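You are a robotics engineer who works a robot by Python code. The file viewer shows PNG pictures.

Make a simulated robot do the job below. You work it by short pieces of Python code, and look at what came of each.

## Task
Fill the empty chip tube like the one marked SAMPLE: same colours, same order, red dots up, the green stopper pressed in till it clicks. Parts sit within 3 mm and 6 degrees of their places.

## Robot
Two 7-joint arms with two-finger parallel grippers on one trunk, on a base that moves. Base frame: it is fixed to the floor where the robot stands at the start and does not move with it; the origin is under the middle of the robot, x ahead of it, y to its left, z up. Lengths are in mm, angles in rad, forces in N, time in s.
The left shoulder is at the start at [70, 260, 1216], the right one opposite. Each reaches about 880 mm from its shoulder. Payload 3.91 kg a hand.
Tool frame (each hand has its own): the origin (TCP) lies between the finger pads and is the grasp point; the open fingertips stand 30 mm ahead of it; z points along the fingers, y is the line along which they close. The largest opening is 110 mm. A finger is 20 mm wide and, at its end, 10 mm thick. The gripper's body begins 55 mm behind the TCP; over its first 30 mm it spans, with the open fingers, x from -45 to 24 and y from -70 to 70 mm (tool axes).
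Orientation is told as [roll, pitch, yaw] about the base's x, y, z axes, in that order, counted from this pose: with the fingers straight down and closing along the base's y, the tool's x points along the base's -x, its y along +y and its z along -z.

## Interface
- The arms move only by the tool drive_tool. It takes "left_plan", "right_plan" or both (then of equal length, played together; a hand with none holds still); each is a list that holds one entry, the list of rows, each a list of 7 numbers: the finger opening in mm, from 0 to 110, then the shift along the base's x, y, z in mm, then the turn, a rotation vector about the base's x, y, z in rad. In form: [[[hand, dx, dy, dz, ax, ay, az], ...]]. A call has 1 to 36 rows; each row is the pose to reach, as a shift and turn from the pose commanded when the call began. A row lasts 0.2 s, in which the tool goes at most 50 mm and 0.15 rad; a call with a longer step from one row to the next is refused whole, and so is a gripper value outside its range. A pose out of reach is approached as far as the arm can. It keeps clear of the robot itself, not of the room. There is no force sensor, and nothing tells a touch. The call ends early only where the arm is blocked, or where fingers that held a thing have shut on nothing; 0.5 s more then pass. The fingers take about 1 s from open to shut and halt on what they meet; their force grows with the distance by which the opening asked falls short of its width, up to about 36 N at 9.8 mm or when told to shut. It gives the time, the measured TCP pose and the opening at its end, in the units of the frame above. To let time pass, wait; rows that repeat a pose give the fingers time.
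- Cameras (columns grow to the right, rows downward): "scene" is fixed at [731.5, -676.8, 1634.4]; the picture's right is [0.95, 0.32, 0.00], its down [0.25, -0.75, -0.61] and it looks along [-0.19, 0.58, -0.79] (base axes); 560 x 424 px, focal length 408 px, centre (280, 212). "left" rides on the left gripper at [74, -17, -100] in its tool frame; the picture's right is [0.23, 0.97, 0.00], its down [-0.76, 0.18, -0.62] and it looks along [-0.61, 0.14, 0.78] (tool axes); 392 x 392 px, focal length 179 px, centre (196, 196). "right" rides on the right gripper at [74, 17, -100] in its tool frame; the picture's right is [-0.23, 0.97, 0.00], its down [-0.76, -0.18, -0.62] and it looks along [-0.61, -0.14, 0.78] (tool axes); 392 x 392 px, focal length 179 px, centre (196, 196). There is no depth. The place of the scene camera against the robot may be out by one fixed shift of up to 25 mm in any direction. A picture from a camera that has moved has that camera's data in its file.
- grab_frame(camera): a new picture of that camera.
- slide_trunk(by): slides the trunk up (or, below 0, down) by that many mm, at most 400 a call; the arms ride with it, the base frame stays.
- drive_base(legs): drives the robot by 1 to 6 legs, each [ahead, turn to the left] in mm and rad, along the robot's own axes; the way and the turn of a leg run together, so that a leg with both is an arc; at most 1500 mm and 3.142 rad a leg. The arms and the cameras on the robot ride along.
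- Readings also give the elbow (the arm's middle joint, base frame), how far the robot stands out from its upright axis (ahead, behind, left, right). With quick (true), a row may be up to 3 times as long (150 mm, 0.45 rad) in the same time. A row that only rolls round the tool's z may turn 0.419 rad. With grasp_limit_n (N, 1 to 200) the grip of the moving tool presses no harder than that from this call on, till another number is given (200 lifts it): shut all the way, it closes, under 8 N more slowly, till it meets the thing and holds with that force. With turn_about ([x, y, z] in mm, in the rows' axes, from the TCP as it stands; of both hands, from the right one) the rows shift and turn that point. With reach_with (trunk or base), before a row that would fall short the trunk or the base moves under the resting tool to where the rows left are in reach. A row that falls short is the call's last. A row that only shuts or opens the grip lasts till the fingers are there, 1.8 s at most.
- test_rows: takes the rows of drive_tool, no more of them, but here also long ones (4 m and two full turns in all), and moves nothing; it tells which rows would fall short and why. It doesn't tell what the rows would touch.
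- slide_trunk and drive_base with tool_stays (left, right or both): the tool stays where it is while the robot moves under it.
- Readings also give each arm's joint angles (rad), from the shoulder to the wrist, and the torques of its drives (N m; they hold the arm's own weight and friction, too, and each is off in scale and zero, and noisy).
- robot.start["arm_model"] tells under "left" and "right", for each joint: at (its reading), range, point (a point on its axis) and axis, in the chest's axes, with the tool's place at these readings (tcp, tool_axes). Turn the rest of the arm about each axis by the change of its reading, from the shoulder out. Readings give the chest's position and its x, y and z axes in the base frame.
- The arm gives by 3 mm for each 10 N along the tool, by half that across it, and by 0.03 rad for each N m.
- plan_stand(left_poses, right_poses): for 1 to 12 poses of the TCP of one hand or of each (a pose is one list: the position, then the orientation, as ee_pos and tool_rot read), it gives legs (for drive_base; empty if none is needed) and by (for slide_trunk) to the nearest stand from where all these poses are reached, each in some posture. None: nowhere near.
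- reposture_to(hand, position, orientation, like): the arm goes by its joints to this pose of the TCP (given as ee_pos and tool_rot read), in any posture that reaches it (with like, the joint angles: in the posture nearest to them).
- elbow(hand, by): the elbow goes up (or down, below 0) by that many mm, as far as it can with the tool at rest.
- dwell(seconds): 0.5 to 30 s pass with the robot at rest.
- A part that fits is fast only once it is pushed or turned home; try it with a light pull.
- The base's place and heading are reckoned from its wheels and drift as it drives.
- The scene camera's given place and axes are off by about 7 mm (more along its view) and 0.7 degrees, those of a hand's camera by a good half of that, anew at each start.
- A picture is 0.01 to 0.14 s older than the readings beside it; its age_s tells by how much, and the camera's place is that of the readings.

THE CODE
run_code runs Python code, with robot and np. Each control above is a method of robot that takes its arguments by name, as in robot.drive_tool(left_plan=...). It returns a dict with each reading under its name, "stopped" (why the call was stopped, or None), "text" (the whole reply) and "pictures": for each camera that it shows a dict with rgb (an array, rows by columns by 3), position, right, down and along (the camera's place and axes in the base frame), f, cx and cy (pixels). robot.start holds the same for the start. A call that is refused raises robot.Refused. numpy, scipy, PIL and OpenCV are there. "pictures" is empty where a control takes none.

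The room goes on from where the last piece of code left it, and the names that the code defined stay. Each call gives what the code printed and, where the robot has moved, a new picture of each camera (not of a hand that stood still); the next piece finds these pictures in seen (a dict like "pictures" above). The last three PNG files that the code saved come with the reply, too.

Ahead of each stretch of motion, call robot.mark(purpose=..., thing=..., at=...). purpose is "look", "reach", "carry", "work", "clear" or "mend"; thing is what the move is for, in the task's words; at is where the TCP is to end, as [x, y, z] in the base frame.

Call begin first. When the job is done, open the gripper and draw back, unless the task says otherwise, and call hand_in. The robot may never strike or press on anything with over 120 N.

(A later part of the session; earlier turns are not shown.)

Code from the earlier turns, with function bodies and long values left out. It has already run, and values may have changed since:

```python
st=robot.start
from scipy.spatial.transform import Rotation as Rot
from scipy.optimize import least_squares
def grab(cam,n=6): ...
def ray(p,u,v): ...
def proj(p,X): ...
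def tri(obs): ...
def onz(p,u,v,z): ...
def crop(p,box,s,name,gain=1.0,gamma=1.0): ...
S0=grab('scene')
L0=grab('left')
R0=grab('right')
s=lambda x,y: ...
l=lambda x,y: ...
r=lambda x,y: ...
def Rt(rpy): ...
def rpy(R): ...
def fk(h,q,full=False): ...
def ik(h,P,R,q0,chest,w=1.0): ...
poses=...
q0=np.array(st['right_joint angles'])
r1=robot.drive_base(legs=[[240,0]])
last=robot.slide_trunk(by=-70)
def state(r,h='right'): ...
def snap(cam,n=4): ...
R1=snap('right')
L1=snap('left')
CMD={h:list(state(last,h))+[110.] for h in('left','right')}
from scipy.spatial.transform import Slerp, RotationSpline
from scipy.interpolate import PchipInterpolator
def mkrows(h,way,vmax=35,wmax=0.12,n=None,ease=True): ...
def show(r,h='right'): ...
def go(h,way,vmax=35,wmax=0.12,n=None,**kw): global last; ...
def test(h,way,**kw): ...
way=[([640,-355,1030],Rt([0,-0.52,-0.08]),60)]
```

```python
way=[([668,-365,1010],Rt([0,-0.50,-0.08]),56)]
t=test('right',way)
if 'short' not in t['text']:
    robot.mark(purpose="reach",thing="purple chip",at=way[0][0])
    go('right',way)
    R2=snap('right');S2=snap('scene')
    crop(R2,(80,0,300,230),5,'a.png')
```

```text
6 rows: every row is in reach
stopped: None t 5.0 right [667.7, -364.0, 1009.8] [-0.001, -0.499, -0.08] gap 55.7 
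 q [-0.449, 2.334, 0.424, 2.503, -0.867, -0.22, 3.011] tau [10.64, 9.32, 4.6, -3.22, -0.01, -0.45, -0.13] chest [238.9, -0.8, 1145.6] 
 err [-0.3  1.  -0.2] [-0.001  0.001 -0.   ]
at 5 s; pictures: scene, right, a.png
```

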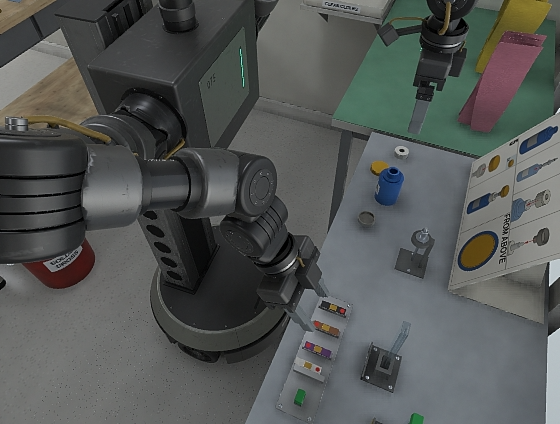

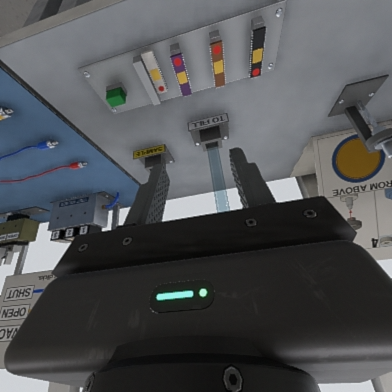

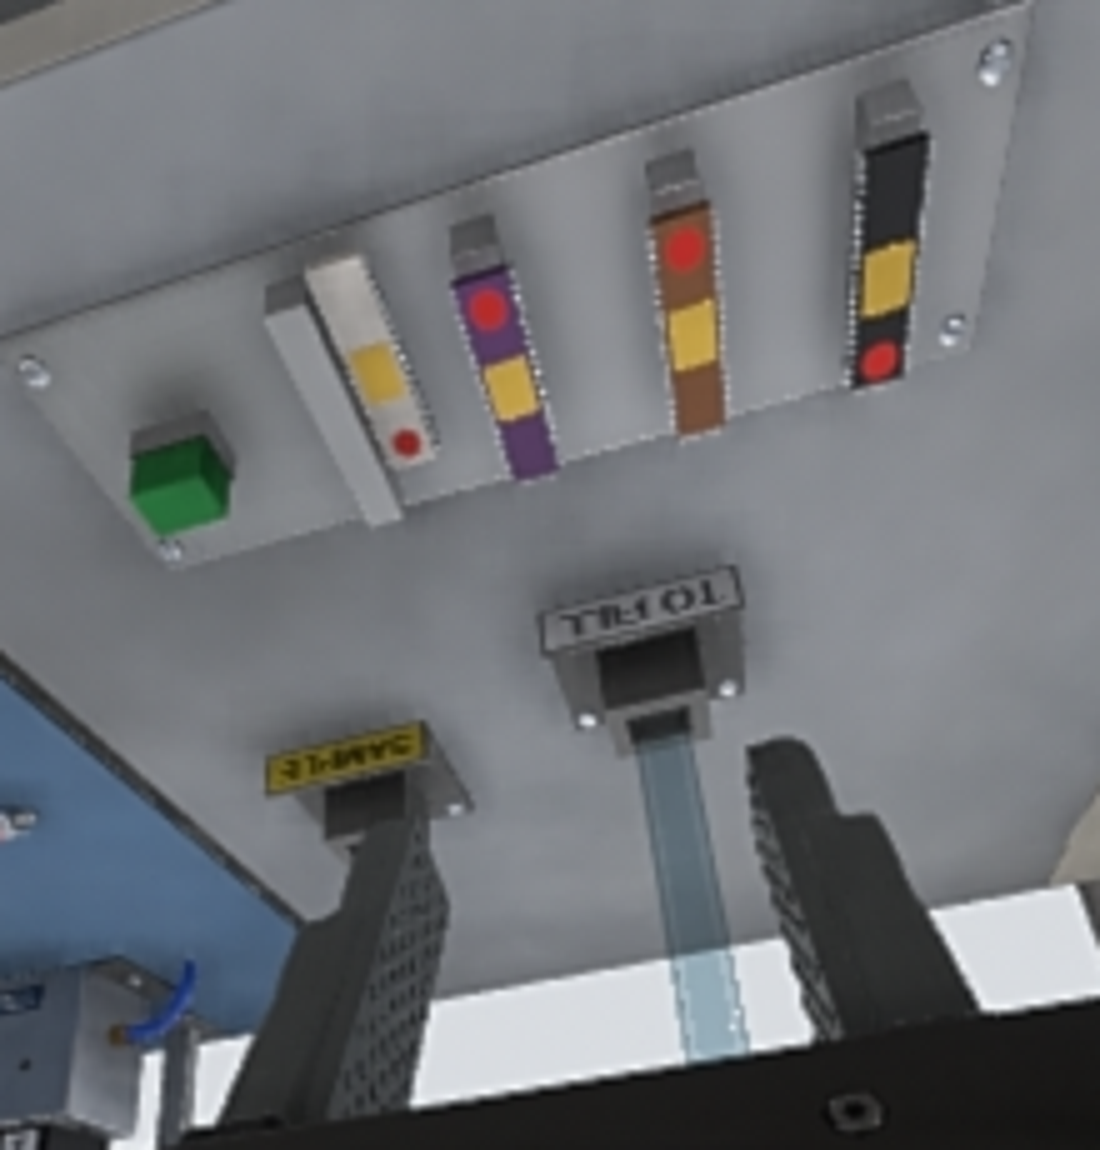

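```python
from scipy import ndimage as ndi
def blob(p,u,v,kind,rad):
    a=np.asarray(p['rgb'],float);H,W=a.shape[:2]
    if kind=='red': f=a[...,0]-1.0*a[...,1]-0.3*a[...,2]
    elif kind=='gold': f=a[...,1]-a[...,2]
    else: f=ndi.gaussian_filter(a.mean(2),0.6)
    yy,xx=np.mgrid[:H,:W]+0.5
    for it in range(3):
        d=np.hypot(xx-u,yy-v);m=d<rad
        hi=np.percentile(f[d<max(1.5,rad*0.4)],70);lo=np.percentile(f[(d<rad+1)&(d>rad-1)],70)
        w=np.clip((f-lo)/(hi-lo)*1.4-0.2,0,1)*m
        u,v=(w*xx).sum()/w.sum(),(w*yy).sum()/w.sum()
    return u,v
VIEW={'S0':('scene',S0),'L0':('left',L0),'R0':('right',R0),'L1':('left',L1),'R1':('right',R1),'R2':('right',R2)}
OBS={}
def add(vn,box,sc,d,rads=None,w=1):
    p=VIEW[vn][1]
    for n,(x,y) in d.items():
        u,v=box[0]+x/sc,box[1]+y/sc
        if rads and n[-3:] in('dot','lid'):
            u2,v2=blob(p,u,v,'red' if n.endswith('dot') else 'gold',rads[0] if n.endswith('dot') else rads[1])
            if np.hypot(u2-u,v2-v)>0.8: print('moved',vn,n,u2-u,v2-v)
            u,v=u2,v2
        OBS[vn,n]=(u,v,w)
add('S0',(260,274),6,dict(klid=(440,201),blid=(395,321),plid=(347,451),wlid=(288,548),wdot=(346,572),kdot=(494,221),bdot=(340,299),pdot=(290,428),s1=(381,136),s2=(532,190),s3=(121,791),s4=(293,872),h1=(692,452),h2=(825,505),h3=(644,622),h4=(782,680)),(4,6))
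add('L0',(0,80),8,dict(klid=(711,443),blid=(569,403),plid=(425,366),wlid=(331,304),wdot=(343,359),kdot=(714,492),bdot=(564,348),pdot=(414,307),s1=(799,376),s2=(800,519),s3=(46,156),s4=(101,329),h1=(625,638),m2=(316,727)),(3.5,4.5))
add('R0',(160,160),8,dict(klid=(755,299),blid=(634,315),plid=(516,328),wlid=(430,309),wdot=(435,346)),(3,4),w=0.5)
add('L1',(0,0),8,dict(klid=(424,163),kdot=(437,274),s1=(563,52),s2=(596,368),h1=(344,612),h2=(373,790),h3=(93,533)),(6,10))
add('R1',(140,90),7,dict(klid=(833,285),blid=(671,310),plid=(516,333),wlid=(404,316),wdot=(413,376),kdot=(829,348),bdot=(671,243),pdot=(510,269),s1=(908,154),s2=(891,345),s3=(122,290),s4=(169,456),h1=(676,583),h2=(681,679),h3=(516,603),h4=(527,696),m2=(361,797)),(4,6))
add('R2',(80,0),5,dict(klid=(888,279),blid=(693,336),plid=(511,389),wlid=(378,373),wdot=(406,443),kdot=(880,360),bdot=(684,248),pdot=(488,311),s1=(995,63),s2=(953,331),s3=(34,373),s4=(171,550),h2=(728,688),h4=(587,719),m2=(455,808)),(6,10))
CAL={c:np.zeros(6) for c in('scene','left','right')}
def cal(p,cam,c=None,dv=None):
    c=CAL[cam] if c is None else c
    A=np.stack([p['right'],p['down'],p['along']],1)
    U,_,Vt=np.linalg.svd(A);A=U@Vt
    if dv is not None: c=c+dv
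    A2=A@Rot.from_rotvec(c[3:]).as_matrix()
    q=dict(p);q['position']=p['position']+A@c[:3];q['right'],q['down'],q['along']=A2.T
    return q
def bundle(verbose=True):
    global PTS,DV
    names=sorted({n for v,n in OBS if sum(1 for vv,nn in OBS if nn==n)>1});vs=sorted({v for v,n in OBS})
    X0=np.array([tri([(cal(VIEW[v][1],VIEW[v][0]),*OBS[v,n][:2]) for v in vs if (v,n) in OBS])[0] for n in names])
    cams=['scene','left','right']
    idx={v:[i for i,n in enumerate(names) if (v,n) in OBS] for v in vs}
    ob={v:np.array([OBS[v,names[i]] for i in idx[v]]) for v in vs}
    def f(x,ret=False):
        C=x[:18].reshape(3,6);D=x[18:18+6*len(vs)].reshape(-1,6);X=x[18+6*len(vs):].reshape(-1,3);res=[];rr={}
        for j,v in enumerate(vs):
            cam,p=VIEW[v];q=cal(p,cam,C[cams.index(cam)],D[j])
            e=proj(q,X[idx[v]])-ob[v][:,:2];rr[v]=e
            res.append((e*ob[v][:,2:3]).ravel()/0.2)
            sg=[1e-2]*3+[1e-5]*3 if cam=='scene' else ([4]*3+[0.004]*3 if v in('L0','R0') else [0.4]*3+[0.001]*3)
            res.append(D[j]/sg)
        res+=[C[0]/([15]*3+[0.008]*3),C[1]/([2.5]*3+[0.005]*3),C[2]/([2.5]*3+[0.005]*3)]
        return rr if ret else np.concatenate(res)
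    x0=np.r_[np.concatenate([CAL[c] for c in cams]),np.zeros(6*len(vs)),X0.ravel()]
    sol=least_squares(f,x0,x_scale='jac',loss='soft_l1',f_scale=2)
    x=sol.x;sd=np.sqrt(np.diag(np.linalg.inv(sol.jac.T@sol.jac)))
    for i,c in enumerate(cams): CAL[c]=x[6*i:6*i+6];print(c,CAL[c][:3],CAL[c][3:]*1e3,'sd',sd[6*i:6*i+3],sd[6*i+3:6*i+6]*1e3)
    DV={v:x[18+6*j:24+6*j] for j,v in enumerate(vs)}
    X=x[18+6*len(vs):].reshape(-1,3);SD=sd[18+6*len(vs):].reshape(-1,3);PTS=dict(zip(names,X))
    for v,e in f(x,True).items(): print(v,'rms',np.sqrt((e**2).mean()).round(2),'dv',DV[v][:3],DV[v][3:]*1e3)
    if verbose:
        for n,a,b in zip(names,X,SD): print(n,a.round(1),b.round(1))
bundle()
```

```text
scene [-7.907 -4.265 24.89 ] [ 10.067  -5.142 -13.204] sd [5.558 5.614 5.068] [6.529 6.081 4.443]
left [-0.65   3.342 -1.765] [-6.415 -4.685 -8.632] sd [2.302 2.34  2.022] [4.416 3.58  3.884]
right [-1.262  6.188 -7.184] [-1.61   0.078 -0.036] sd [2.351 2.019 1.882] [3.802 2.778 3.395]
L0 rms 0.17 dv [-0.487  0.017  2.169] [-1.502  0.266  0.64 ]
L1 rms 0.12 dv [-0.012  0.071 -0.064] [-0.124 -0.187 -0.305]
R0 rms 0.2 dv [ 0.825 -1.072  0.11 ] [ 0.295  0.433 -1.199]
R1 rms 0.16 dv [0.264 0.329 0.228] [-1.074  0.562  0.665]
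R2 rms 0.06 dv [-0.311 -0.2   -0.356] [ 0.958 -0.589 -0.581]
S0 rms 0.15 dv [-0. -0.  0.] [ 0. -0. -0.]
bdot [ 682.2 -325.9  840. ] [2.  2.3 3. ]
blid [ 701.2 -327.2  840.3] [2.  2.3 3. ]
h1 [ 803.7 -332.3  827.1] [2.  2.4 3.1]
h2 [ 847.3 -335.4  828.3] [2.1 2.4 3.1]
h3 [ 799.7 -390.2  827.8] [2.  2.5 3.1]
h4 [ 843.3 -393.2  827.4] [2.1 2.6 3.1]
kdot [ 723.4 -281.9  841.1] [1.9 2.2 2.9]
klid [ 704.3 -280.4  840.6] [2.  2.2 2.9]
m2 [ 878.3 -467.2  827.4] [2.5 3.  3.5]
pdot [ 678.6 -372.7  840.6] [2.  2.4 3. ]
plid [ 697.8 -373.9  840.8] [2.  2.4 3. ]
s1 [ 678.4 -255.   824.6] [2.  2.2 3. ]
s2 [ 734.3 -258.4  824.8] [2.  2.2 3. ]
s3 [ 662.1 -489.2  825.1] [2.2 2.9 3.2]
s4 [ 717.9 -493.2  825.2] [2.  2.9 3.2]
wdot [ 707.7 -407.8  831.4] [2.  2.5 3.1]
wlid [ 688.3 -406.5  831.3] [2.  2.5 3.1]
at 5 s; pictures: none, as the robot has not moved
```

```python
YAW=-0.068
way=[([668,-371,965],Rt([0,-0.53,YAW]),32)]
t=test('right',way)
if 'short' not in t['text']:
    robot.mark(purpose="reach",thing="purple chip",at=way[0][0])
    go('right',way)
    R3=snap('right');S3=snap('scene')
    crop(R3,(80,0,300,230),5,'a.png')
    crop(R3,(120,110,240,230),9,'b.png',gain=1.4)
```

```text
2 rows: every row is in reach
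stopped: None t 5.9 right [666.6, -371.6, 967.6] [0.005, -0.528, -0.072] gap 31.8 
 q [-0.548, 2.358, 0.281, 2.51, -0.705, -0.429, 2.934] tau [11.59, 8.42, 4.49, -1.56, 0.02, -0.41, -0.11] chest [238.1, -1.4, 1144.7] 
 err [-1.4 -0.6  2.6] [ 0.004  0.002 -0.001]
at 6 s; pictures: scene, right, a.png, b.png
```

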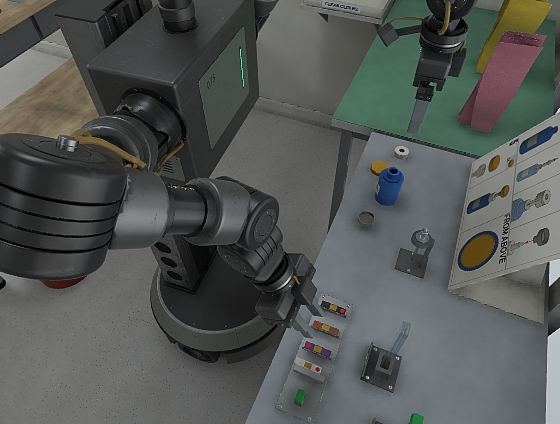

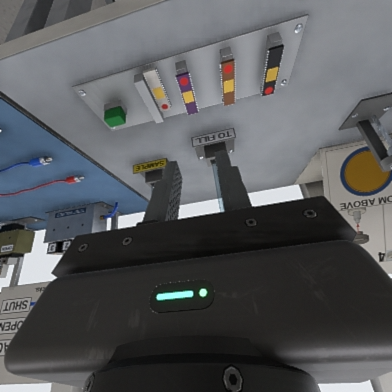

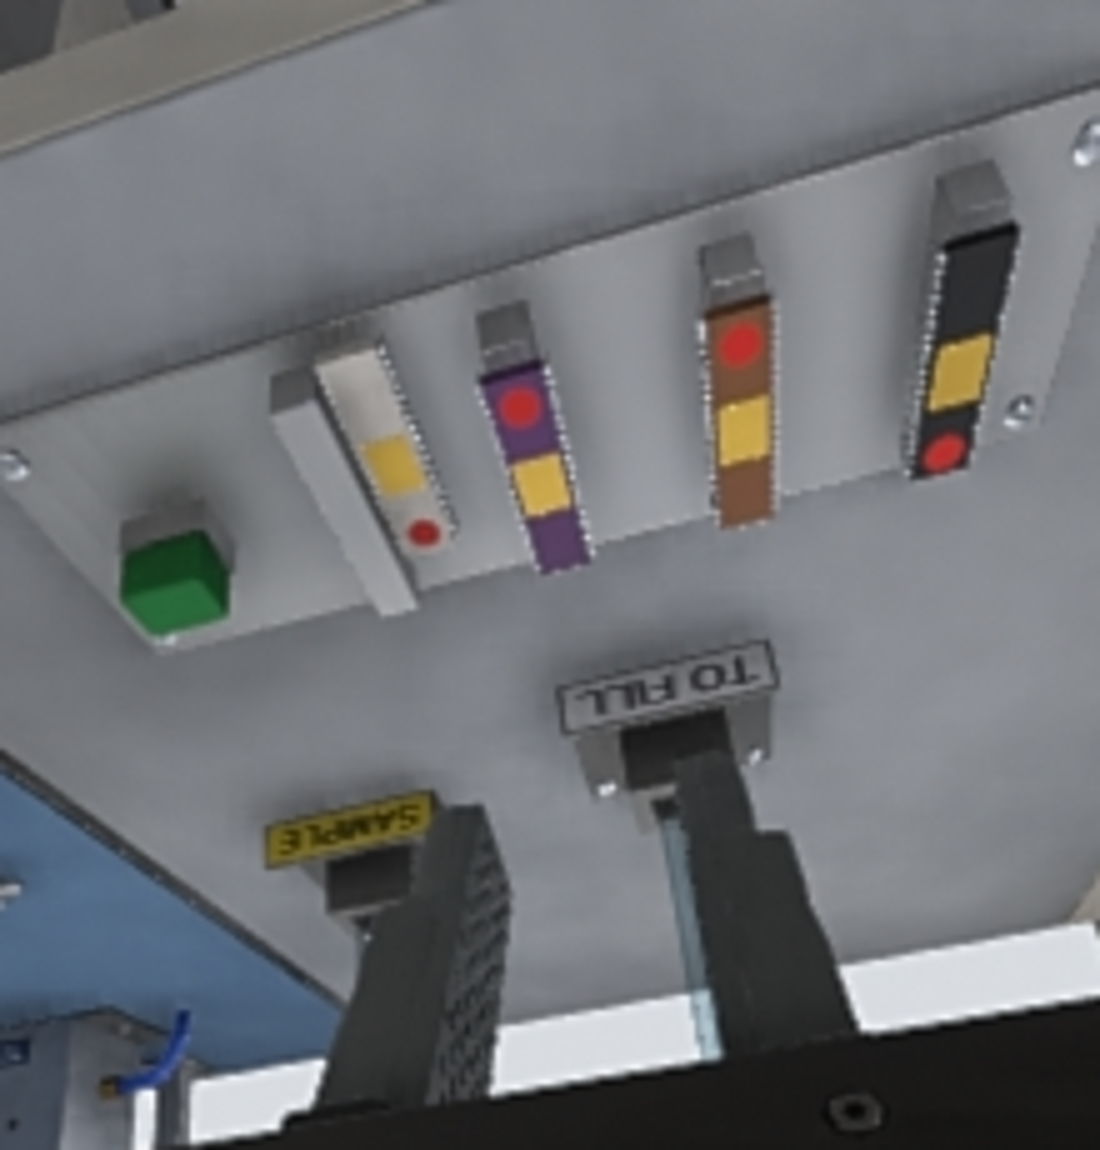

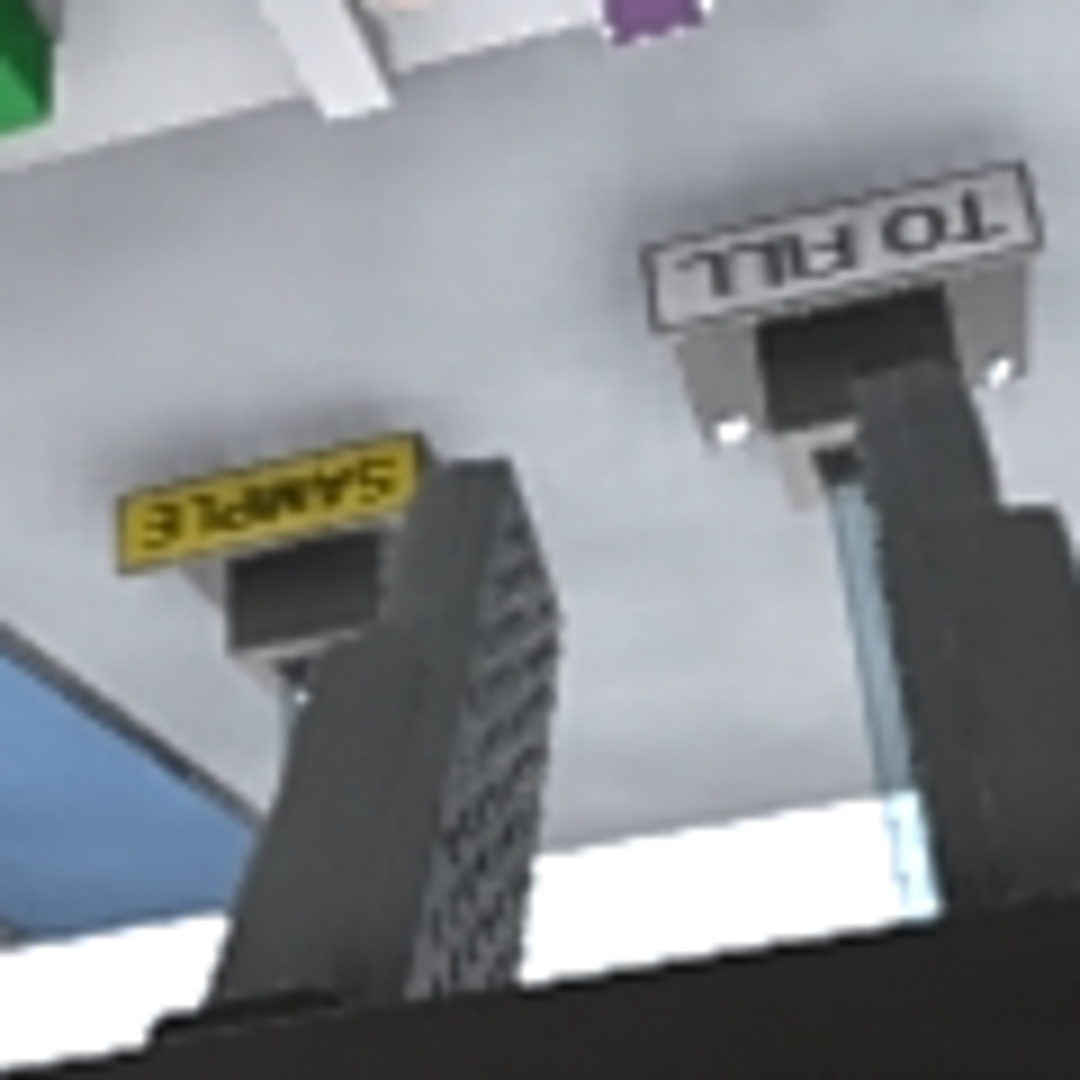

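```python
VIEW['R3']=('right',R3)
add('R3',(80,0),5,dict(klid=(960,372),blid=(743,430),plid=(541,483),wlid=(394,466),wdot=(423,533),kdot=(943,453),bdot=(740,345),pdot=(519,407),s1=(1091,143),s2=(1019,411),s3=(12,466),h2=(754,755),h4=(606,789)),(6,11))
bundle(False)
def C(v): return cal(VIEW[v][1],VIEW[v][0],dv=DV.get(v))
print('sample purple dot',tri([(C('L0'),132/12,140+393/12),(C('R1'),140+264/7,90+880/7)]))
print('sample purple lid',tri([(C('L0'),190/12,140+353/12),(C('R1'),140+266/7,90+838/7)]))
def overlay(p,q,box,sc,name,polys=(),pts=(),gain=1.3,gamma=1.0):
    from PIL import ImageDraw
    im=crop(p,box,sc,name,gain,gamma);d=ImageDraw.Draw(im)
    cols=['red','lime','cyan','yellow','magenta','orange']
    for i,P in enumerate(polys):
        uv=(proj(q,np.array(P))-box[:2])*sc;d.line([tuple(x) for x in uv],fill=cols[i%6],width=1)
    for P in pts:
        x,y=(proj(q,np.array(P))-box[:2])*sc;d.ellipse([x-2,y-2,x+2,y+2],outline='red')
    im.save(name);return im
def fing(p,g): return [[p['T']+p['R']@np.array(v) for v in [(10,s*g/2,-30),(10,s*g/2,30),(-10,s*g/2,30),(-10,s*g/2,-30)]] for s in(1,-1)]
overlay(R3,R3,(130,130,260,230),8,'a.png',fing(R3,31.8))
overlay(R3,cal(R3,'right'),(130,130,260,230),8,'b.png',fing(R3,31.8))
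overlay(R0,R0,(80,120,340,240),5,'c.png',[[state(st)[0]+state(st)[1]@np.array(v) for v in [(10,s*55,-30),(10,s*55,30),(-10,s*55,30),(-10,s*55,-30)]] for s in(1,-1)])
print(R3['R'].T@(R3['position']-R3['T']),R3['R'].T@(cal(R3,'right')['position']-R3['T']))
print({k:v.round(1) for k,v in PTS.items()})
```

```text
scene [-7.62  -5.812 24.872] [  8.157  -4.996 -12.481] sd [5.473 5.313 4.607] [6.16  6.023 4.268]
left [-1.2    3.413 -1.957] [-7.193 -6.42  -9.307] sd [2.329 2.318 2.051] [4.514 3.59  3.865]
right [-0.581  6.408 -7.878] [-3.965 -1.942 -0.485] sd [2.252 1.979 1.9  ] [3.893 2.61  3.303]
L0 rms 0.18 dv [-0.39  -0.196  2.649] [-2.219  0.13   0.994]
L1 rms 0.11 dv [-0.026  0.074 -0.072] [-0.1   -0.226 -0.339]
R0 rms 0.19 dv [ 0.824 -1.211  0.235] [ 0.395  0.421 -1.064]
R1 rms 0.17 dv [0.109 0.332 0.264] [-1.095  0.106  0.661]
R2 rms 0.07 dv [-0.712  0.16   0.098] [ 0.054 -0.678 -1.151]
R3 rms 0.09 dv [ 0.463 -0.39  -0.559] [0.789 0.444 0.427]
S0 rms 0.15 dv [-0. -0.  0.] [ 0. -0. -0.]
sample purple dot (array([ 850.976, -495.582,  896.088]), [array([-0.1,  0.2]), array([-0. , -0.2])])
sample purple lid (array([ 850.159, -496.093,  876.468]), [array([ 0. , -0.2]), array([0. , 0.2])])
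[ 71.982  17.075 -98.97 ] [  72.005   16.51  -109.126]
{'bdot': array([ 682.6, -326.6,  841.5]), 'blid': array([ 701.5, -328. ,  841.9]), 'h1': array([ 804. , -333.2,  828.7]), 'h2': array([ 847.5, -336.3,  829.8]), 'h3': array([ 799.9, -390.9,  829.5]), 'h4': array([ 843.3, -394. ,  829.8]), 'kdot': array([ 723.8, -282.7,  842.6]), 'klid': array([ 704.7, -281.3,  842.1]), 'm2': array([ 878.3, -468. ,  829.4]), 'pdot': array([ 679. , -373.3,  842.1]), 'plid': array([ 698.2, -374.6,  842.3]), 's1': array([ 678.9, -255.9,  826. ]), 's2': array([ 734.7, -259.4,  825.9]), 's3': array([ 662.4, -489.7,  826.6]), 's4': array([ 718.1, -493.7,  826.9]), 'wdot': array([ 708. , -408.5,  833. ]), 'wlid': array([ 688.7, -407. ,  832.8])}
at 6 s; pictures: a.png, b.png, c.png
```

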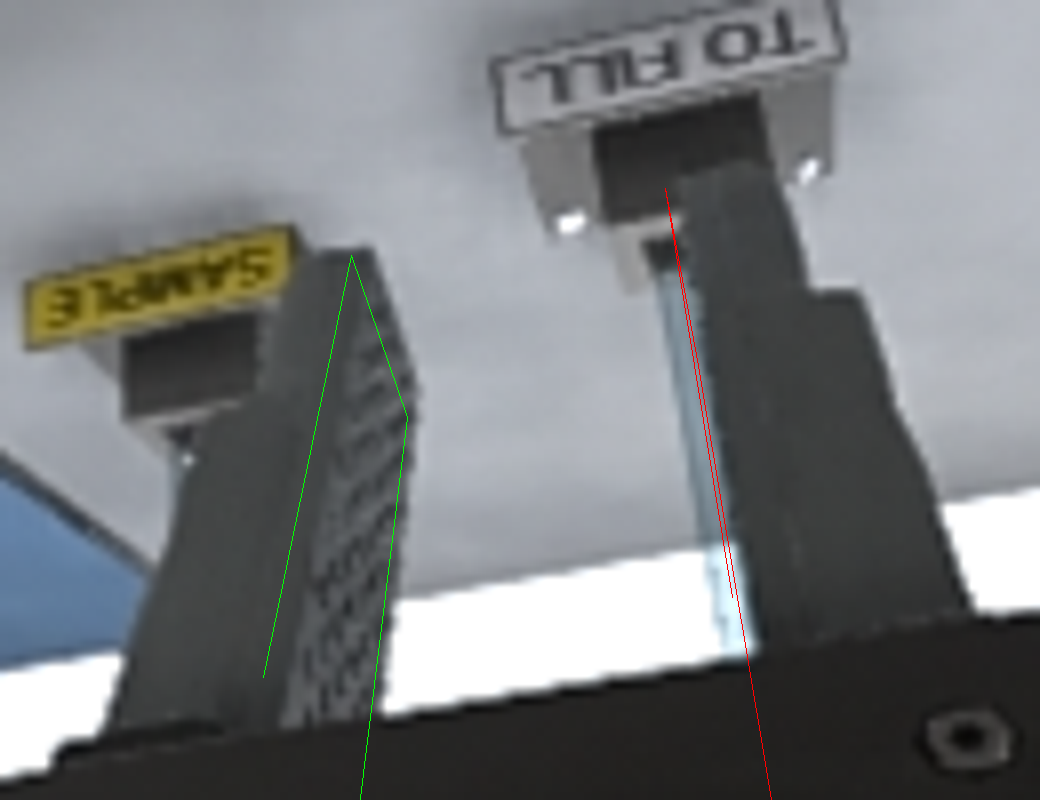

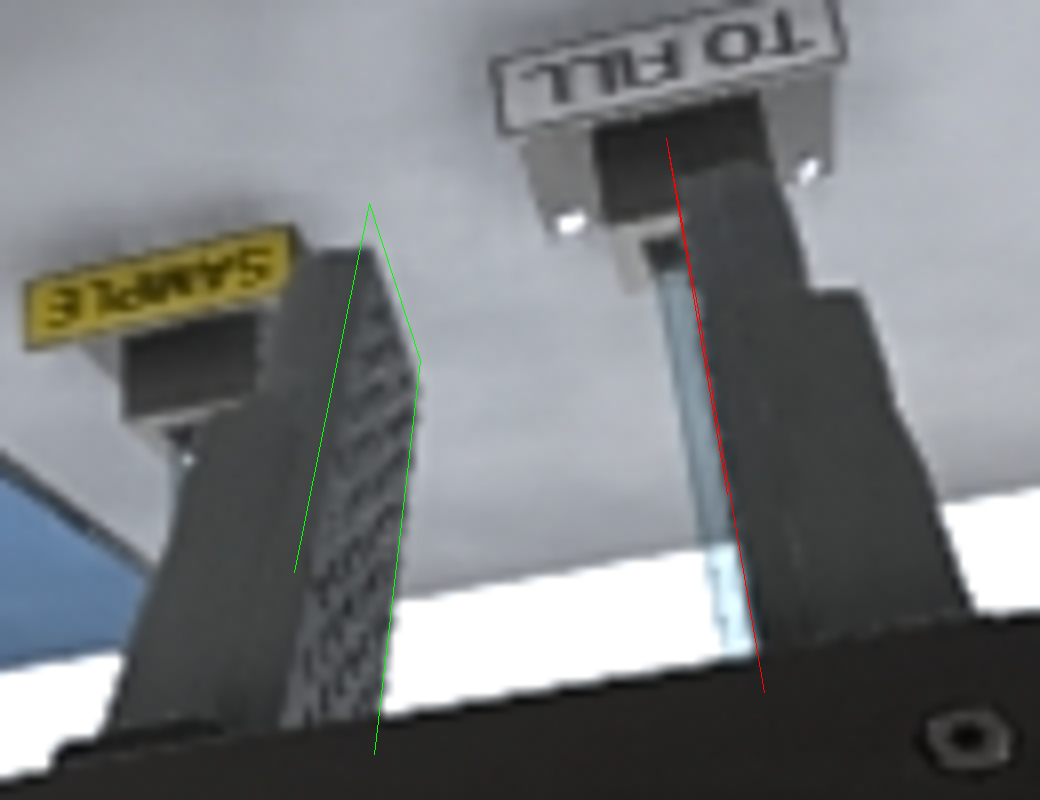

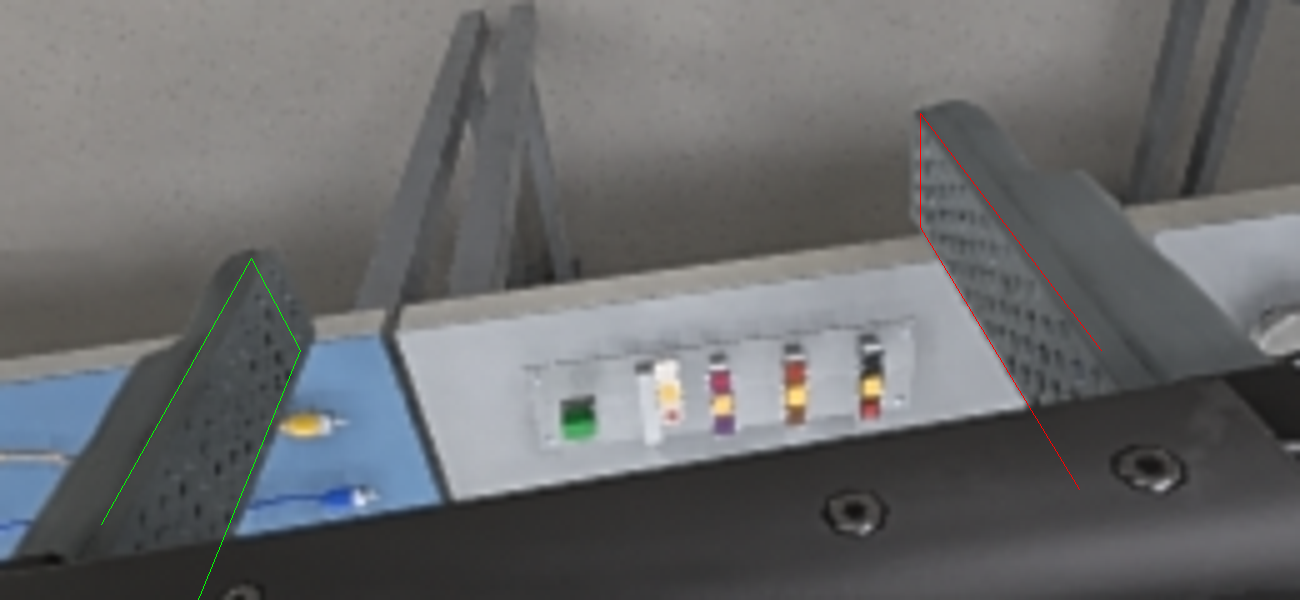

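```python
def camA(p):
    A=np.stack([p['right'],p['down'],p['along']],1);U,_,Vt=np.linalg.svd(A);return U@Vt
R0['T'],R0['R']=state(st);L0['T'],L0['R']=state(st,'left')
for p in (R0,R1,R2,R3,L0,L1): print(p['R'].T@(p['position']-p['T']),(p['R'].T@camA(p)).T.ravel().round(4))
CT={'right':np.array([73.5,17.3,-100.]),'left':np.array([73.5,-17.3,-100.])}
CA={'right':Rot.from_matrix([p['R'].T@camA(p) for p in (R0,R1,R2,R3)]).mean().as_matrix(),'left':Rot.from_matrix([p['R'].T@camA(p) for p in (L0,L1)]).mean().as_matrix()}
def tcpcam(p,h='right'):
    R=camA(p)@CA[h].T;return p['position']-R@CT[h],R
for p in (R0,R1,R2,R3): print(tcpcam(p)[0],rpy(tcpcam(p)[1]),p['T'])
TC=dict(position=CT['right'],right=CA['right'][:,0],down=CA['right'][:,1],along=CA['right'][:,2],f=178.7,cx=196,cy=196)
FP=[((10,55,30),(80+913/5,120+110/5)),((-10,55,30),(80+911/5,120+214/5)),((10,-55,30),(80+270/5,120+250/5)),((-10,-55,30),(80+317/5,120+331/5)),
    ((10,-15.9,30),(130+372/8,130+248/8)),((-10,-15.9,30),(130+420/8,130+382/8)),((10,15.9,30),(130+675/8,130+177/8))]
FX=np.array([a for a,b in FP],float);FU=np.array([b for a,b in FP])
sol=least_squares(lambda c:np.r_[(proj(cal(TC,'right',c),FX)-FU).ravel()/0.7,c/([3]*3+[0.005]*3)],np.zeros(6))
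print(sol.x,cal(TC,'right',sol.x)['position'],(proj(cal(TC,'right',sol.x),FX)-FU).round(1))
```

```text
[  72.982   17.173 -100.773] [-0.23   0.973  0.001 -0.761 -0.179 -0.623 -0.606 -0.144  0.782]
[  74.582   16.375 -102.075] [-0.228  0.974 -0.001 -0.762 -0.179 -0.622 -0.606 -0.141  0.783]
[ 73.138  16.903 -99.896] [-0.226  0.974  0.    -0.762 -0.177 -0.623 -0.607 -0.141  0.782]
[ 71.982  17.075 -98.97 ] [-0.228  0.974  0.003 -0.762 -0.176 -0.623 -0.606 -0.144  0.782]
[ 74.235 -17.552 -99.826] [ 0.225  0.974 -0.001 -0.763  0.176 -0.622 -0.606  0.14   0.783]
[ 74.835 -17.751 -99.751] [ 0.225  0.974  0.    -0.76   0.176 -0.625 -0.609  0.141  0.781]
[ 389.101 -395.162 1171.503] [-0.001 -0.001 -0.001] [ 388.6 -394.8 1170.7]
[ 626.041 -395.248 1102.487] [ 0.002 -0.     0.001] [ 627.2 -394.5 1100.5]
[ 668.114 -364.222 1009.949] [-0.002 -0.5   -0.078] [ 667.7 -364.  1009.8]
[ 668.388 -372.102  967.501] [ 0.003 -0.528 -0.072] [ 666.6 -371.6  967.6]
[-1.291  3.49  -6.586 -0.003 -0.    -0.   ] [  75.126   16.361 -107.327] [[-0.1 -0.6]
 [ 0.3  0.7]
 [-0.  -0.9]
 [-0.2  0.9]
 [ 0.1 -1.1]
 [ 0.5  1.5]
 [-0.7 -0.2]]
at 6 s; pictures: none, as the robot has not moved
```

```python
def fuse(p,h):
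    T2,R2_=tcpcam(p,h);q=dict(p)
    q['T']=(p['T']+T2)/2;q['R']=Rot.from_matrix([p['R'],R2_]).mean().as_matrix()
    q['position']=q['T']+q['R']@CT[h];q['right'],q['down'],q['along']=(q['R']@CA[h]).T
    return q
for v in ('R0','R1','R2','R3','L0','L1'): VIEW[v]=(VIEW[v][0],fuse(VIEW[v][1],VIEW[v][0]))
def view(name,cam,n=4):
    p=snap(cam,n)
    if cam!='scene':
        p=fuse(p,cam);p['cmd']=(CMD[cam][0].copy(),CMD[cam][1].copy())
        print(name,'fused',p['T'].round(1),rpy(p['R']),'-cmd',(p['T']-CMD[cam][0]).round(1))
    VIEW[name]=(cam,p);return p
FX[:,0]*=0.93
def bundle(verbose=True):
    global PTS,DV
    names=sorted({n for v,n in OBS if sum(1 for vv,nn in OBS if nn==n)>1});vs=sorted({v for v,n in OBS})
    X0=np.array([tri([(cal(VIEW[v][1],VIEW[v][0]),*OBS[v,n][:2]) for v in vs if (v,n) in OBS])[0] for n in names])
    cams=['scene','left','right']
    idx={v:[i for i,n in enumerate(names) if (v,n) in OBS] for v in vs}
    ob={v:np.array([OBS[v,names[i]] for i in idx[v]]) for v in vs}
    def f(x,ret=False):
        C=x[:18].reshape(3,6);D=x[18:18+6*len(vs)].reshape(-1,6);X=x[18+6*len(vs):].reshape(-1,3);res=[];rr={}
        for j,v in enumerate(vs):
            cam,p=VIEW[v];q=cal(p,cam,C[cams.index(cam)],D[j])
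            e=proj(q,X[idx[v]])-ob[v][:,:2];rr[v]=e
            res.append((e*ob[v][:,2:3]).ravel()/0.2)
            sg=[1e-2]*3+[1e-5]*3 if cam=='scene' else ([4]*3+[0.004]*3 if v in('L0','R0') else [0.5]*3+[0.0012]*3)
            res.append(D[j]/sg)
        res+=[C[0]/([15]*3+[0.008]*3),C[1]/([3,3,5]+[0.005]*3),C[2]/([3,3,5]+[0.005]*3),(proj(cal(TC,'right',C[2]),FX)-FU).ravel()/0.7]
        return rr if ret else np.concatenate(res)
    x0=np.r_[np.concatenate([CAL[c] for c in cams]),np.zeros(6*len(vs)),X0.ravel()]
    sol=least_squares(f,x0,x_scale='jac',loss='soft_l1',f_scale=2,max_nfev=30)
    x=sol.x;sd=np.sqrt(np.diag(np.linalg.inv(sol.jac.T@sol.jac)))
    for i,c in enumerate(cams): CAL[c]=x[6*i:6*i+6];print(c,CAL[c][:3],CAL[c][3:]*1e3,'sd',sd[6*i:6*i+3],sd[6*i+3:6*i+6]*1e3)
    DV={v:x[18+6*j:24+6*j] for j,v in enumerate(vs)}
    X=x[18+6*len(vs):].reshape(-1,3);SD=sd[18+6*len(vs):].reshape(-1,3);PTS=dict(zip(names,X))
    for v,e in f(x,True).items(): print(v,'rms',np.sqrt((e**2).mean()).round(2),'dv',DV[v][:3],DV[v][3:]*1e3)
    if verbose:
        for n,a,b in zip(names,X,SD): print(n,a.round(1),b.round(1))
bundle()
TT=np.radians(30)
def pickpose(c,yaw,s=11.5,depth=8):
    R=Rt([0,-TT,yaw]);F=c-s*np.array([np.cos(yaw),np.sin(yaw),0])-[0,0,depth]
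    return F-30*R[:,2],R
P,Rp=pickpose(PTS['plid'],YAW);print(P)
way=[(P+[-4,0.3,26],Rp,24)]
t=test('right',way)
if 'short' not in t['text']:
    robot.mark(purpose="reach",thing="purple chip",at=list(P))
    go('right',way)
    R4=view('R4','right')
    crop(R4,(80,30,300,230),5,'a.png')
```

```text
scene [-8.188 -4.403 27.305] [  8.618  -5.309 -11.923] sd [5.283 5.225 3.612] [6.155 5.998 4.142]
left [-1.647  2.438 -1.526] [-5.946 -3.93  -6.615] sd [1.979 2.232 2.101] [4.24  3.58  3.539]
right [-1.096  3.803 -7.053] [-2.551 -1.261  0.435] sd [0.5   0.631 0.775] [3.439 2.643 2.804]
L0 rms 0.18 dv [-0.623 -1.033  2.626] [-1.763  0.252  0.385]
L1 rms 0.11 dv [-0.034  0.079 -0.054] [-0.14  -0.234 -0.356]
R0 rms 0.19 dv [ 0.603 -0.371  0.476] [-0.066  0.261 -0.891]
R1 rms 0.16 dv [0.143 0.512 0.26 ] [-1.424  0.215  0.925]
R2 rms 0.07 dv [-0.737  0.101 -0.135] [ 0.418 -0.369 -1.505]
R3 rms 0.09 dv [ 0.458 -0.433 -0.35 ] [0.692 0.039 0.531]
S0 rms 0.16 dv [-0. -0.  0.] [ 0. -0. -0.]
bdot [ 681.5 -326.1  838.6] [1.1 0.6 1.3]
blid [ 700.4 -327.5  839. ] [1.2 0.6 1.3]
h1 [ 802.9 -332.7  825.6] [1.5 0.8 1.4]
h2 [ 846.4 -335.8  826.6] [1.6 0.8 1.4]
h3 [ 798.8 -390.5  826.4] [1.5 0.8 1.5]
h4 [ 842.2 -393.5  826.6] [1.6 0.8 1.4]
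kdot [ 722.7 -282.2  839.7] [1.2 0.7 1.3]
klid [ 703.5 -280.8  839.2] [1.2 0.7 1.3]
m2 [ 877.4 -467.6  825.7] [2.2 1.2 1.9]
pdot [ 677.8 -372.8  839.1] [1.1 0.6 1.3]
plid [ 697.  -374.1  839.3] [1.1 0.6 1.3]
s1 [ 677.7 -255.4  823.2] [1.1 0.8 1.4]
s2 [ 733.6 -258.8  823. ] [1.3 0.8 1.4]
s3 [ 661.3 -489.2  823.4] [1.1 0.9 1.4]
s4 [ 716.9 -493.2  823.6] [1.3 1.  1.4]
wdot [ 706.9 -408.   829.9] [1.2 0.7 1.3]
wlid [ 687.5 -406.5  829.8] [1.1 0.7 1.3]
[ 670.563 -372.326  857.304]
4 rows: every row is in reach
stopped: None t 7.3 right [666.0, -372.4, 883.6] [0.003, -0.528, -0.072] gap 25.2 
 q [-0.864, 2.307, 0.302, 2.454, -0.604, -0.681, 2.819] tau [13.29, 6.33, 4.2, 0.55, 0.16, -0.39, -0.1] chest [238.4, -1.2, 1144.6] 
 err [-0.563 -0.374  0.296] [ 0.002 -0.005 -0.002]
R4 fused [ 666.7 -373.   883.7] [ 0.002 -0.528 -0.072] -cmd [ 0.1 -0.9  0.4]
at 7 s; pictures: scene, right, a.png
```

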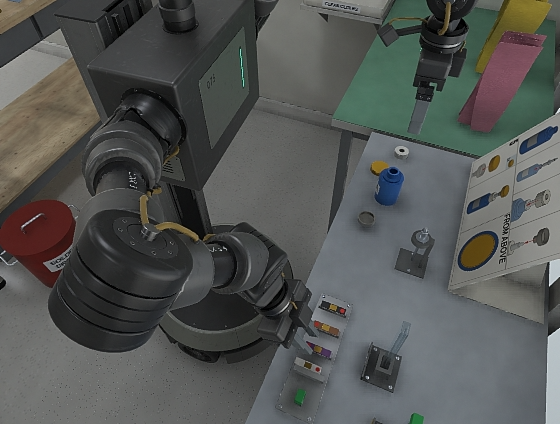

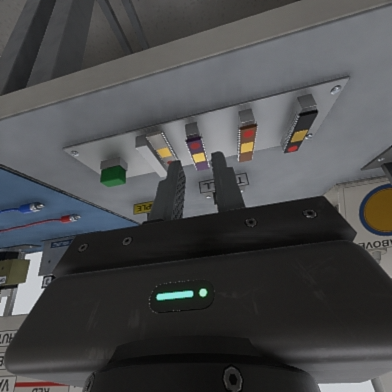

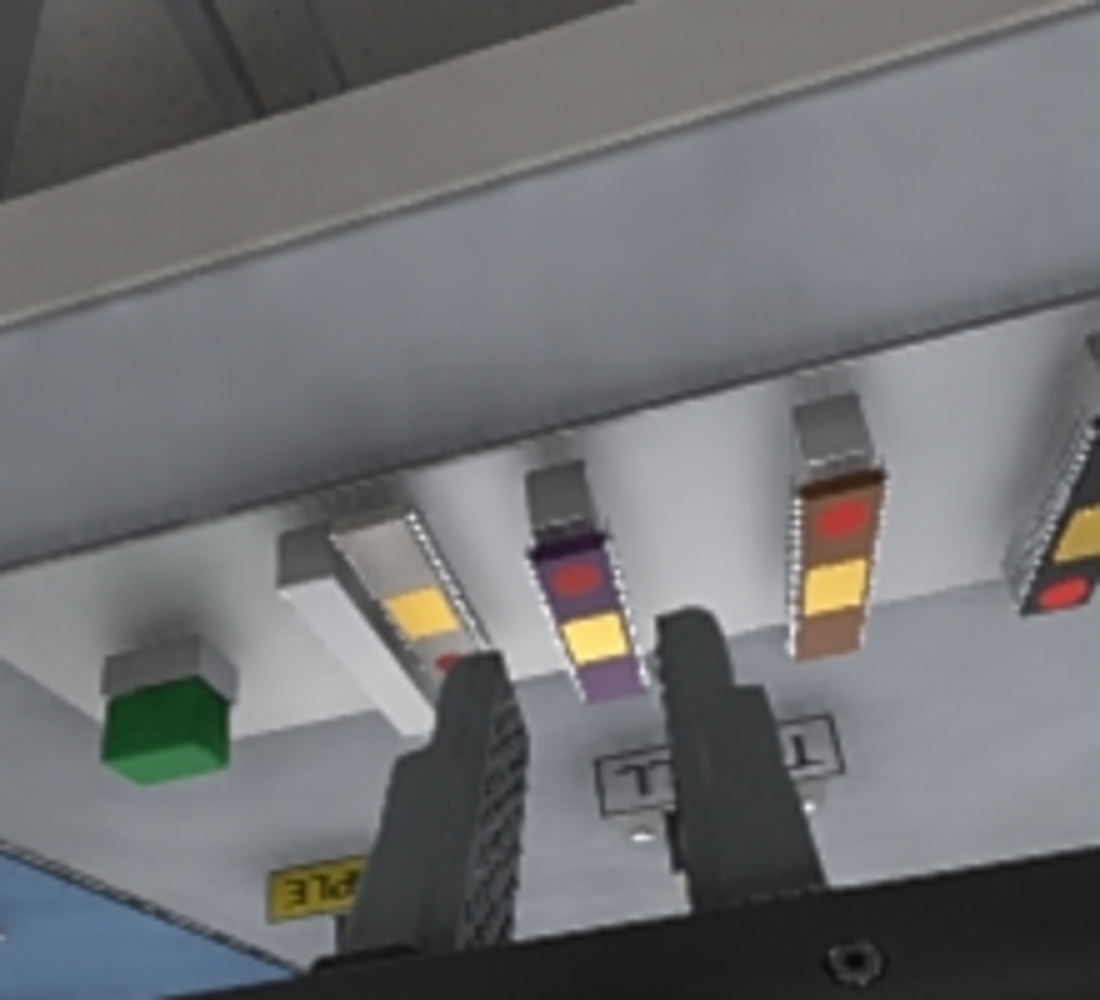

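```python
add('R4',(80,30),5,dict(blid=(835,586),plid=(594,638),wlid=(421,612),kdot=(1064,594),bdot=(842,517),pdot=(575,579)),(7.5,10))
add('R4',(0,0),1,dict(s1=(336,89.5),s3=(74,152.7)),w=0.3)
add('R4',(80,30),5,dict(h4=(642,834),r1=(279,590),g1=(101,762),g2=(196,743),g3=(230,765),g4=(139,785),p1=(534,562),p2=(602,547),p3=(643,691),p4=(586,702),w1=(333,536),w2=(403,518)),w=0.5)
add('R3',(80,0),5,dict(r1=(271,415),r2=(318,400),r3=(417,607),r4=(381,617),g1=(123,599),g2=(204,582),g3=(229,620),g4=(151,636),p1=(482,385),p2=(542,370),p3=(590,564),p4=(540,574),w1=(319,364),w2=(376,347),w3=(452,543)),w=0.5)
add('R2',(80,0),5,dict(r1=(266,320),r2=(309,305),r3=(402,518),r4=(368,527),g1=(131,499),g2=(204,480),g3=(228,515),g4=(158,535),p1=(456,289),p2=(510,274),p3=(556,470),p4=(513,481),w1=(308,270),w2=(358,254),w3=(435,457)),w=0.5)
bundle()
crop(R4,(120,110,220,190),11,'a.png',gain=1.3)
crop(R3,(125,55,205,135),11,'b.png',gain=1.3)
```

```text
scene [-7.261 -5.215 27.027] [  7.86   -6.351 -11.454] sd [5.292 5.061 3.037] [5.905 5.968 4.055]
left [-1.933  2.317 -1.767] [-6.375 -3.562 -6.577] sd [1.836 2.16  2.082] [4.095 3.485 3.513]
right [-1.089  3.725 -7.032] [-3.009 -1.286  0.484] sd [0.473 0.566 0.771] [2.931 2.505 2.659]
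L0 rms 0.18 dv [-0.933 -1.19   2.708] [-2.02   0.443  0.542]
L1 rms 0.11 dv [-0.037  0.079 -0.058] [-0.134 -0.234 -0.37 ]
R0 rms 0.19 dv [ 0.643 -0.415  0.581] [-0.033  0.271 -0.844]
R1 rms 0.16 dv [0.157 0.482 0.265] [-1.374  0.2    0.973]
R2 rms 0.14 dv [-0.805  0.157 -0.142] [ 0.47  -0.31  -1.277]
R3 rms 0.16 dv [ 0.503 -0.366 -0.273] [ 0.857 -0.144  0.703]
R4 rms 0.24 dv [-0.004 -0.087 -0.056] [-0.254  0.147 -0.346]
S0 rms 0.16 dv [-0. -0.  0.] [ 0. -0. -0.]
bdot [ 681.4 -326.2  839.1] [0.9 0.5 0.9]
blid [ 700.3 -327.6  839.4] [1.  0.5 0.9]
g1 [ 683.9 -476.8  847.4] [1.3 1.1 1.3]
g2 [ 686.5 -456.5  847. ] [1.3 1.  1.3]
g3 [ 698.2 -457.5  846.7] [1.4 1.1 1.4]
g4 [ 695.6 -478.   847.6] [1.3 1.1 1.3]
h1 [ 802.9 -332.7  825.8] [1.2 0.7 1.1]
h2 [ 846.4 -335.9  826.8] [1.3 0.7 1. ]
h3 [ 798.8 -390.5  826.5] [1.2 0.7 1.1]
h4 [ 842.3 -393.5  826.5] [1.3 0.7 1. ]
kdot [ 722.7 -282.3  839.8] [1.  0.6 0.9]
klid [ 703.5 -280.9  839.4] [1.  0.6 0.9]
m2 [ 877.4 -467.7  825.9] [1.9 1.1 1.6]
p1 [ 671.5 -378.6  838.4] [1.2 0.6 1.3]
p2 [ 672.8 -366.2  838.1] [1.2 0.5 1.3]
p3 [ 723.5 -370.   838.5] [1.6 0.6 1.4]
p4 [ 722.1 -382.8  838.5] [1.5 0.6 1.4]
pdot [ 677.8 -372.8  839.3] [0.9 0.5 0.9]
plid [ 697.  -374.1  839.4] [0.9 0.5 0.9]
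r1 [ 664.2 -423.6  835.1] [1.2 0.8 1.3]
r2 [ 666.7 -413.9  831.4] [2.7 1.7 4.7]
r3 [ 725.3 -418.7  833.3] [4.2 1.9 5. ]
r4 [ 723.  -428.5  835.3] [4.2 2.1 5. ]
s1 [ 677.7 -255.5  823.4] [1.  0.6 1. ]
s2 [ 733.6 -258.9  823.2] [1.1 0.6 1. ]
s3 [ 661.4 -489.2  823.4] [1.  0.7 1. ]
s4 [ 717.  -493.3  823.7] [1.1 0.7 1.1]
w1 [ 660.7 -410.5  830.4] [1.1 0.7 1.3]
w2 [ 662.  -398.1  829.8] [1.1 0.6 1.3]
w3 [ 717.9 -404.4  823.2] [4.1 1.6 5.3]
wdot [ 706.9 -408.   830. ] [1.  0.6 1. ]
wlid [ 687.6 -406.5  829.9] [0.9 0.5 0.9]
at 7 s; pictures: a.png, b.png
```

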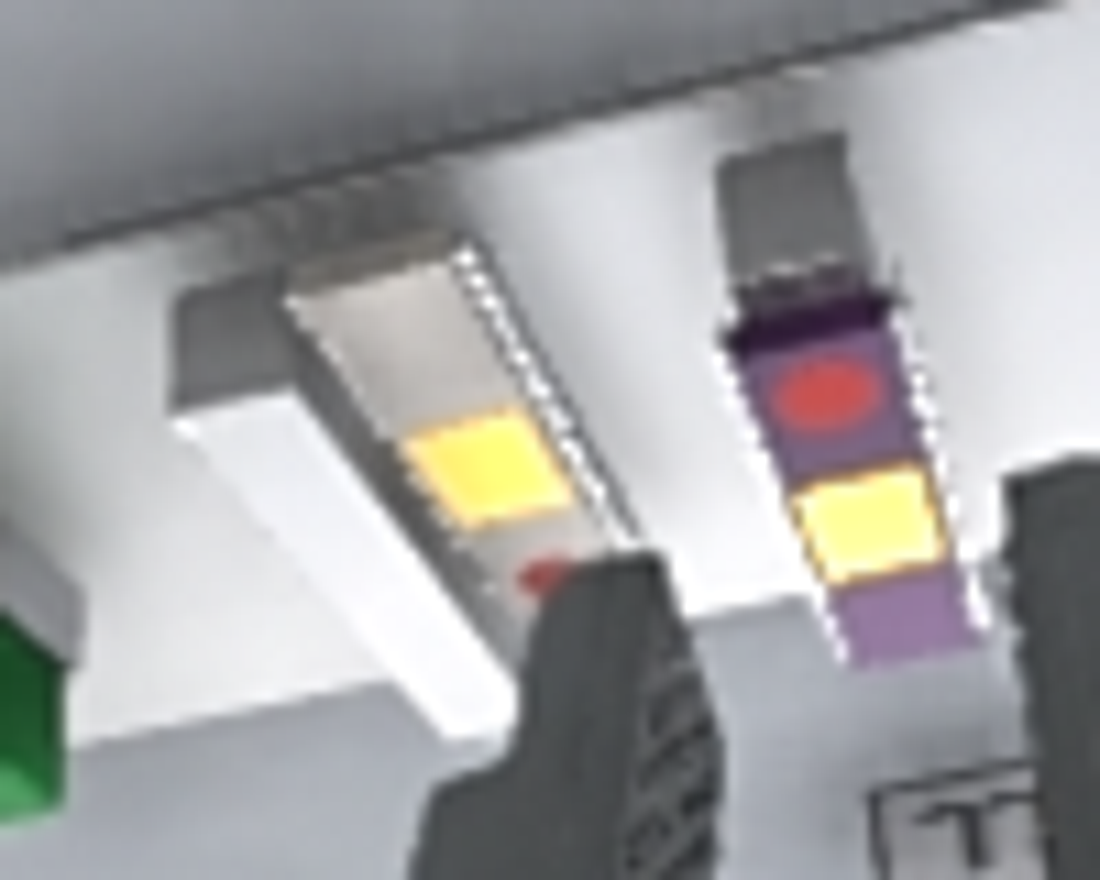

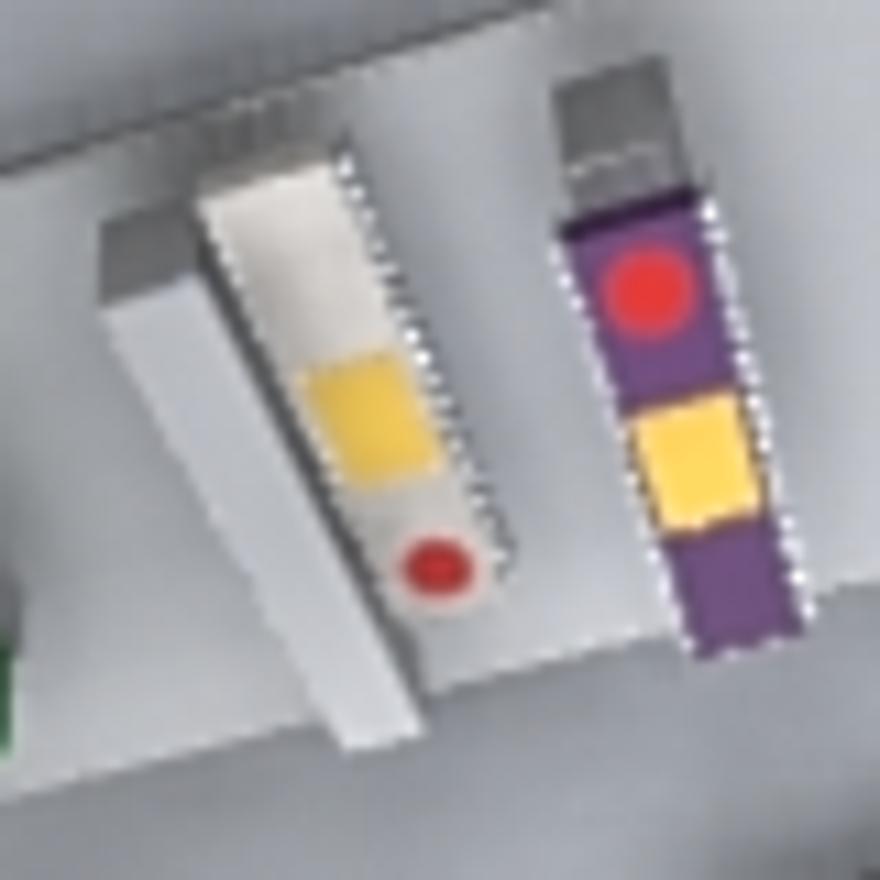

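```python
P,Rp=pickpose(PTS['plid'],YAW);P=P+[0,0.5,0];PPICK=P.copy()
robot.mark(purpose="reach",thing="purple chip",at=list(P))
go('right',[(P,Rp,24)],vmax=14)
R5=view('R5','right')
go('right',[(P,Rp,0)],grasp_limit_n=14)
R6=view('R6','right')
crop(R5,(140,120,260,220),9,'a.png',gain=1.3)
crop(R6,(140,120,260,220),9,'b.png',gain=1.3)
```

```text
stopped: None t 8.3 right [671.0, -371.5, 858.7] [0.003, -0.528, -0.072] gap 25.2 
 q [-0.967, 2.302, 0.325, 2.41, -0.557, -0.728, 2.768] tau [12.62, 5.56, 4.3, 0.2, 0.27, -0.42, -0.12] chest [238.4, -1.2, 1144.6] 
 err [0.401 0.334 1.303] [ 0.002 -0.005 -0.002]
R5 fused [ 670.8 -371.5  858.4] [ 0.003 -0.528 -0.072] -cmd [0.2 0.3 1. ]
stopped: None t 9.4 right [670.4, -370.8, 857.3] [0.003, -0.526, -0.072] gap 14.7 
 q [-0.967, 2.302, 0.325, 2.409, -0.557, -0.728, 2.766] tau [12.95, 5.5, 4.36, 0.37, 0.23, -0.51, -0.13] chest [238.4, -1.3, 1144.6] 
 err [-0.199  1.034 -0.097] [ 0.002 -0.003 -0.002]
R6 fused [ 670.5 -371.3  857.4] [ 0.003 -0.526 -0.072] -cmd [-0.1  0.5  0. ]
at 9 s; pictures: scene, right, a.png, b.png
```

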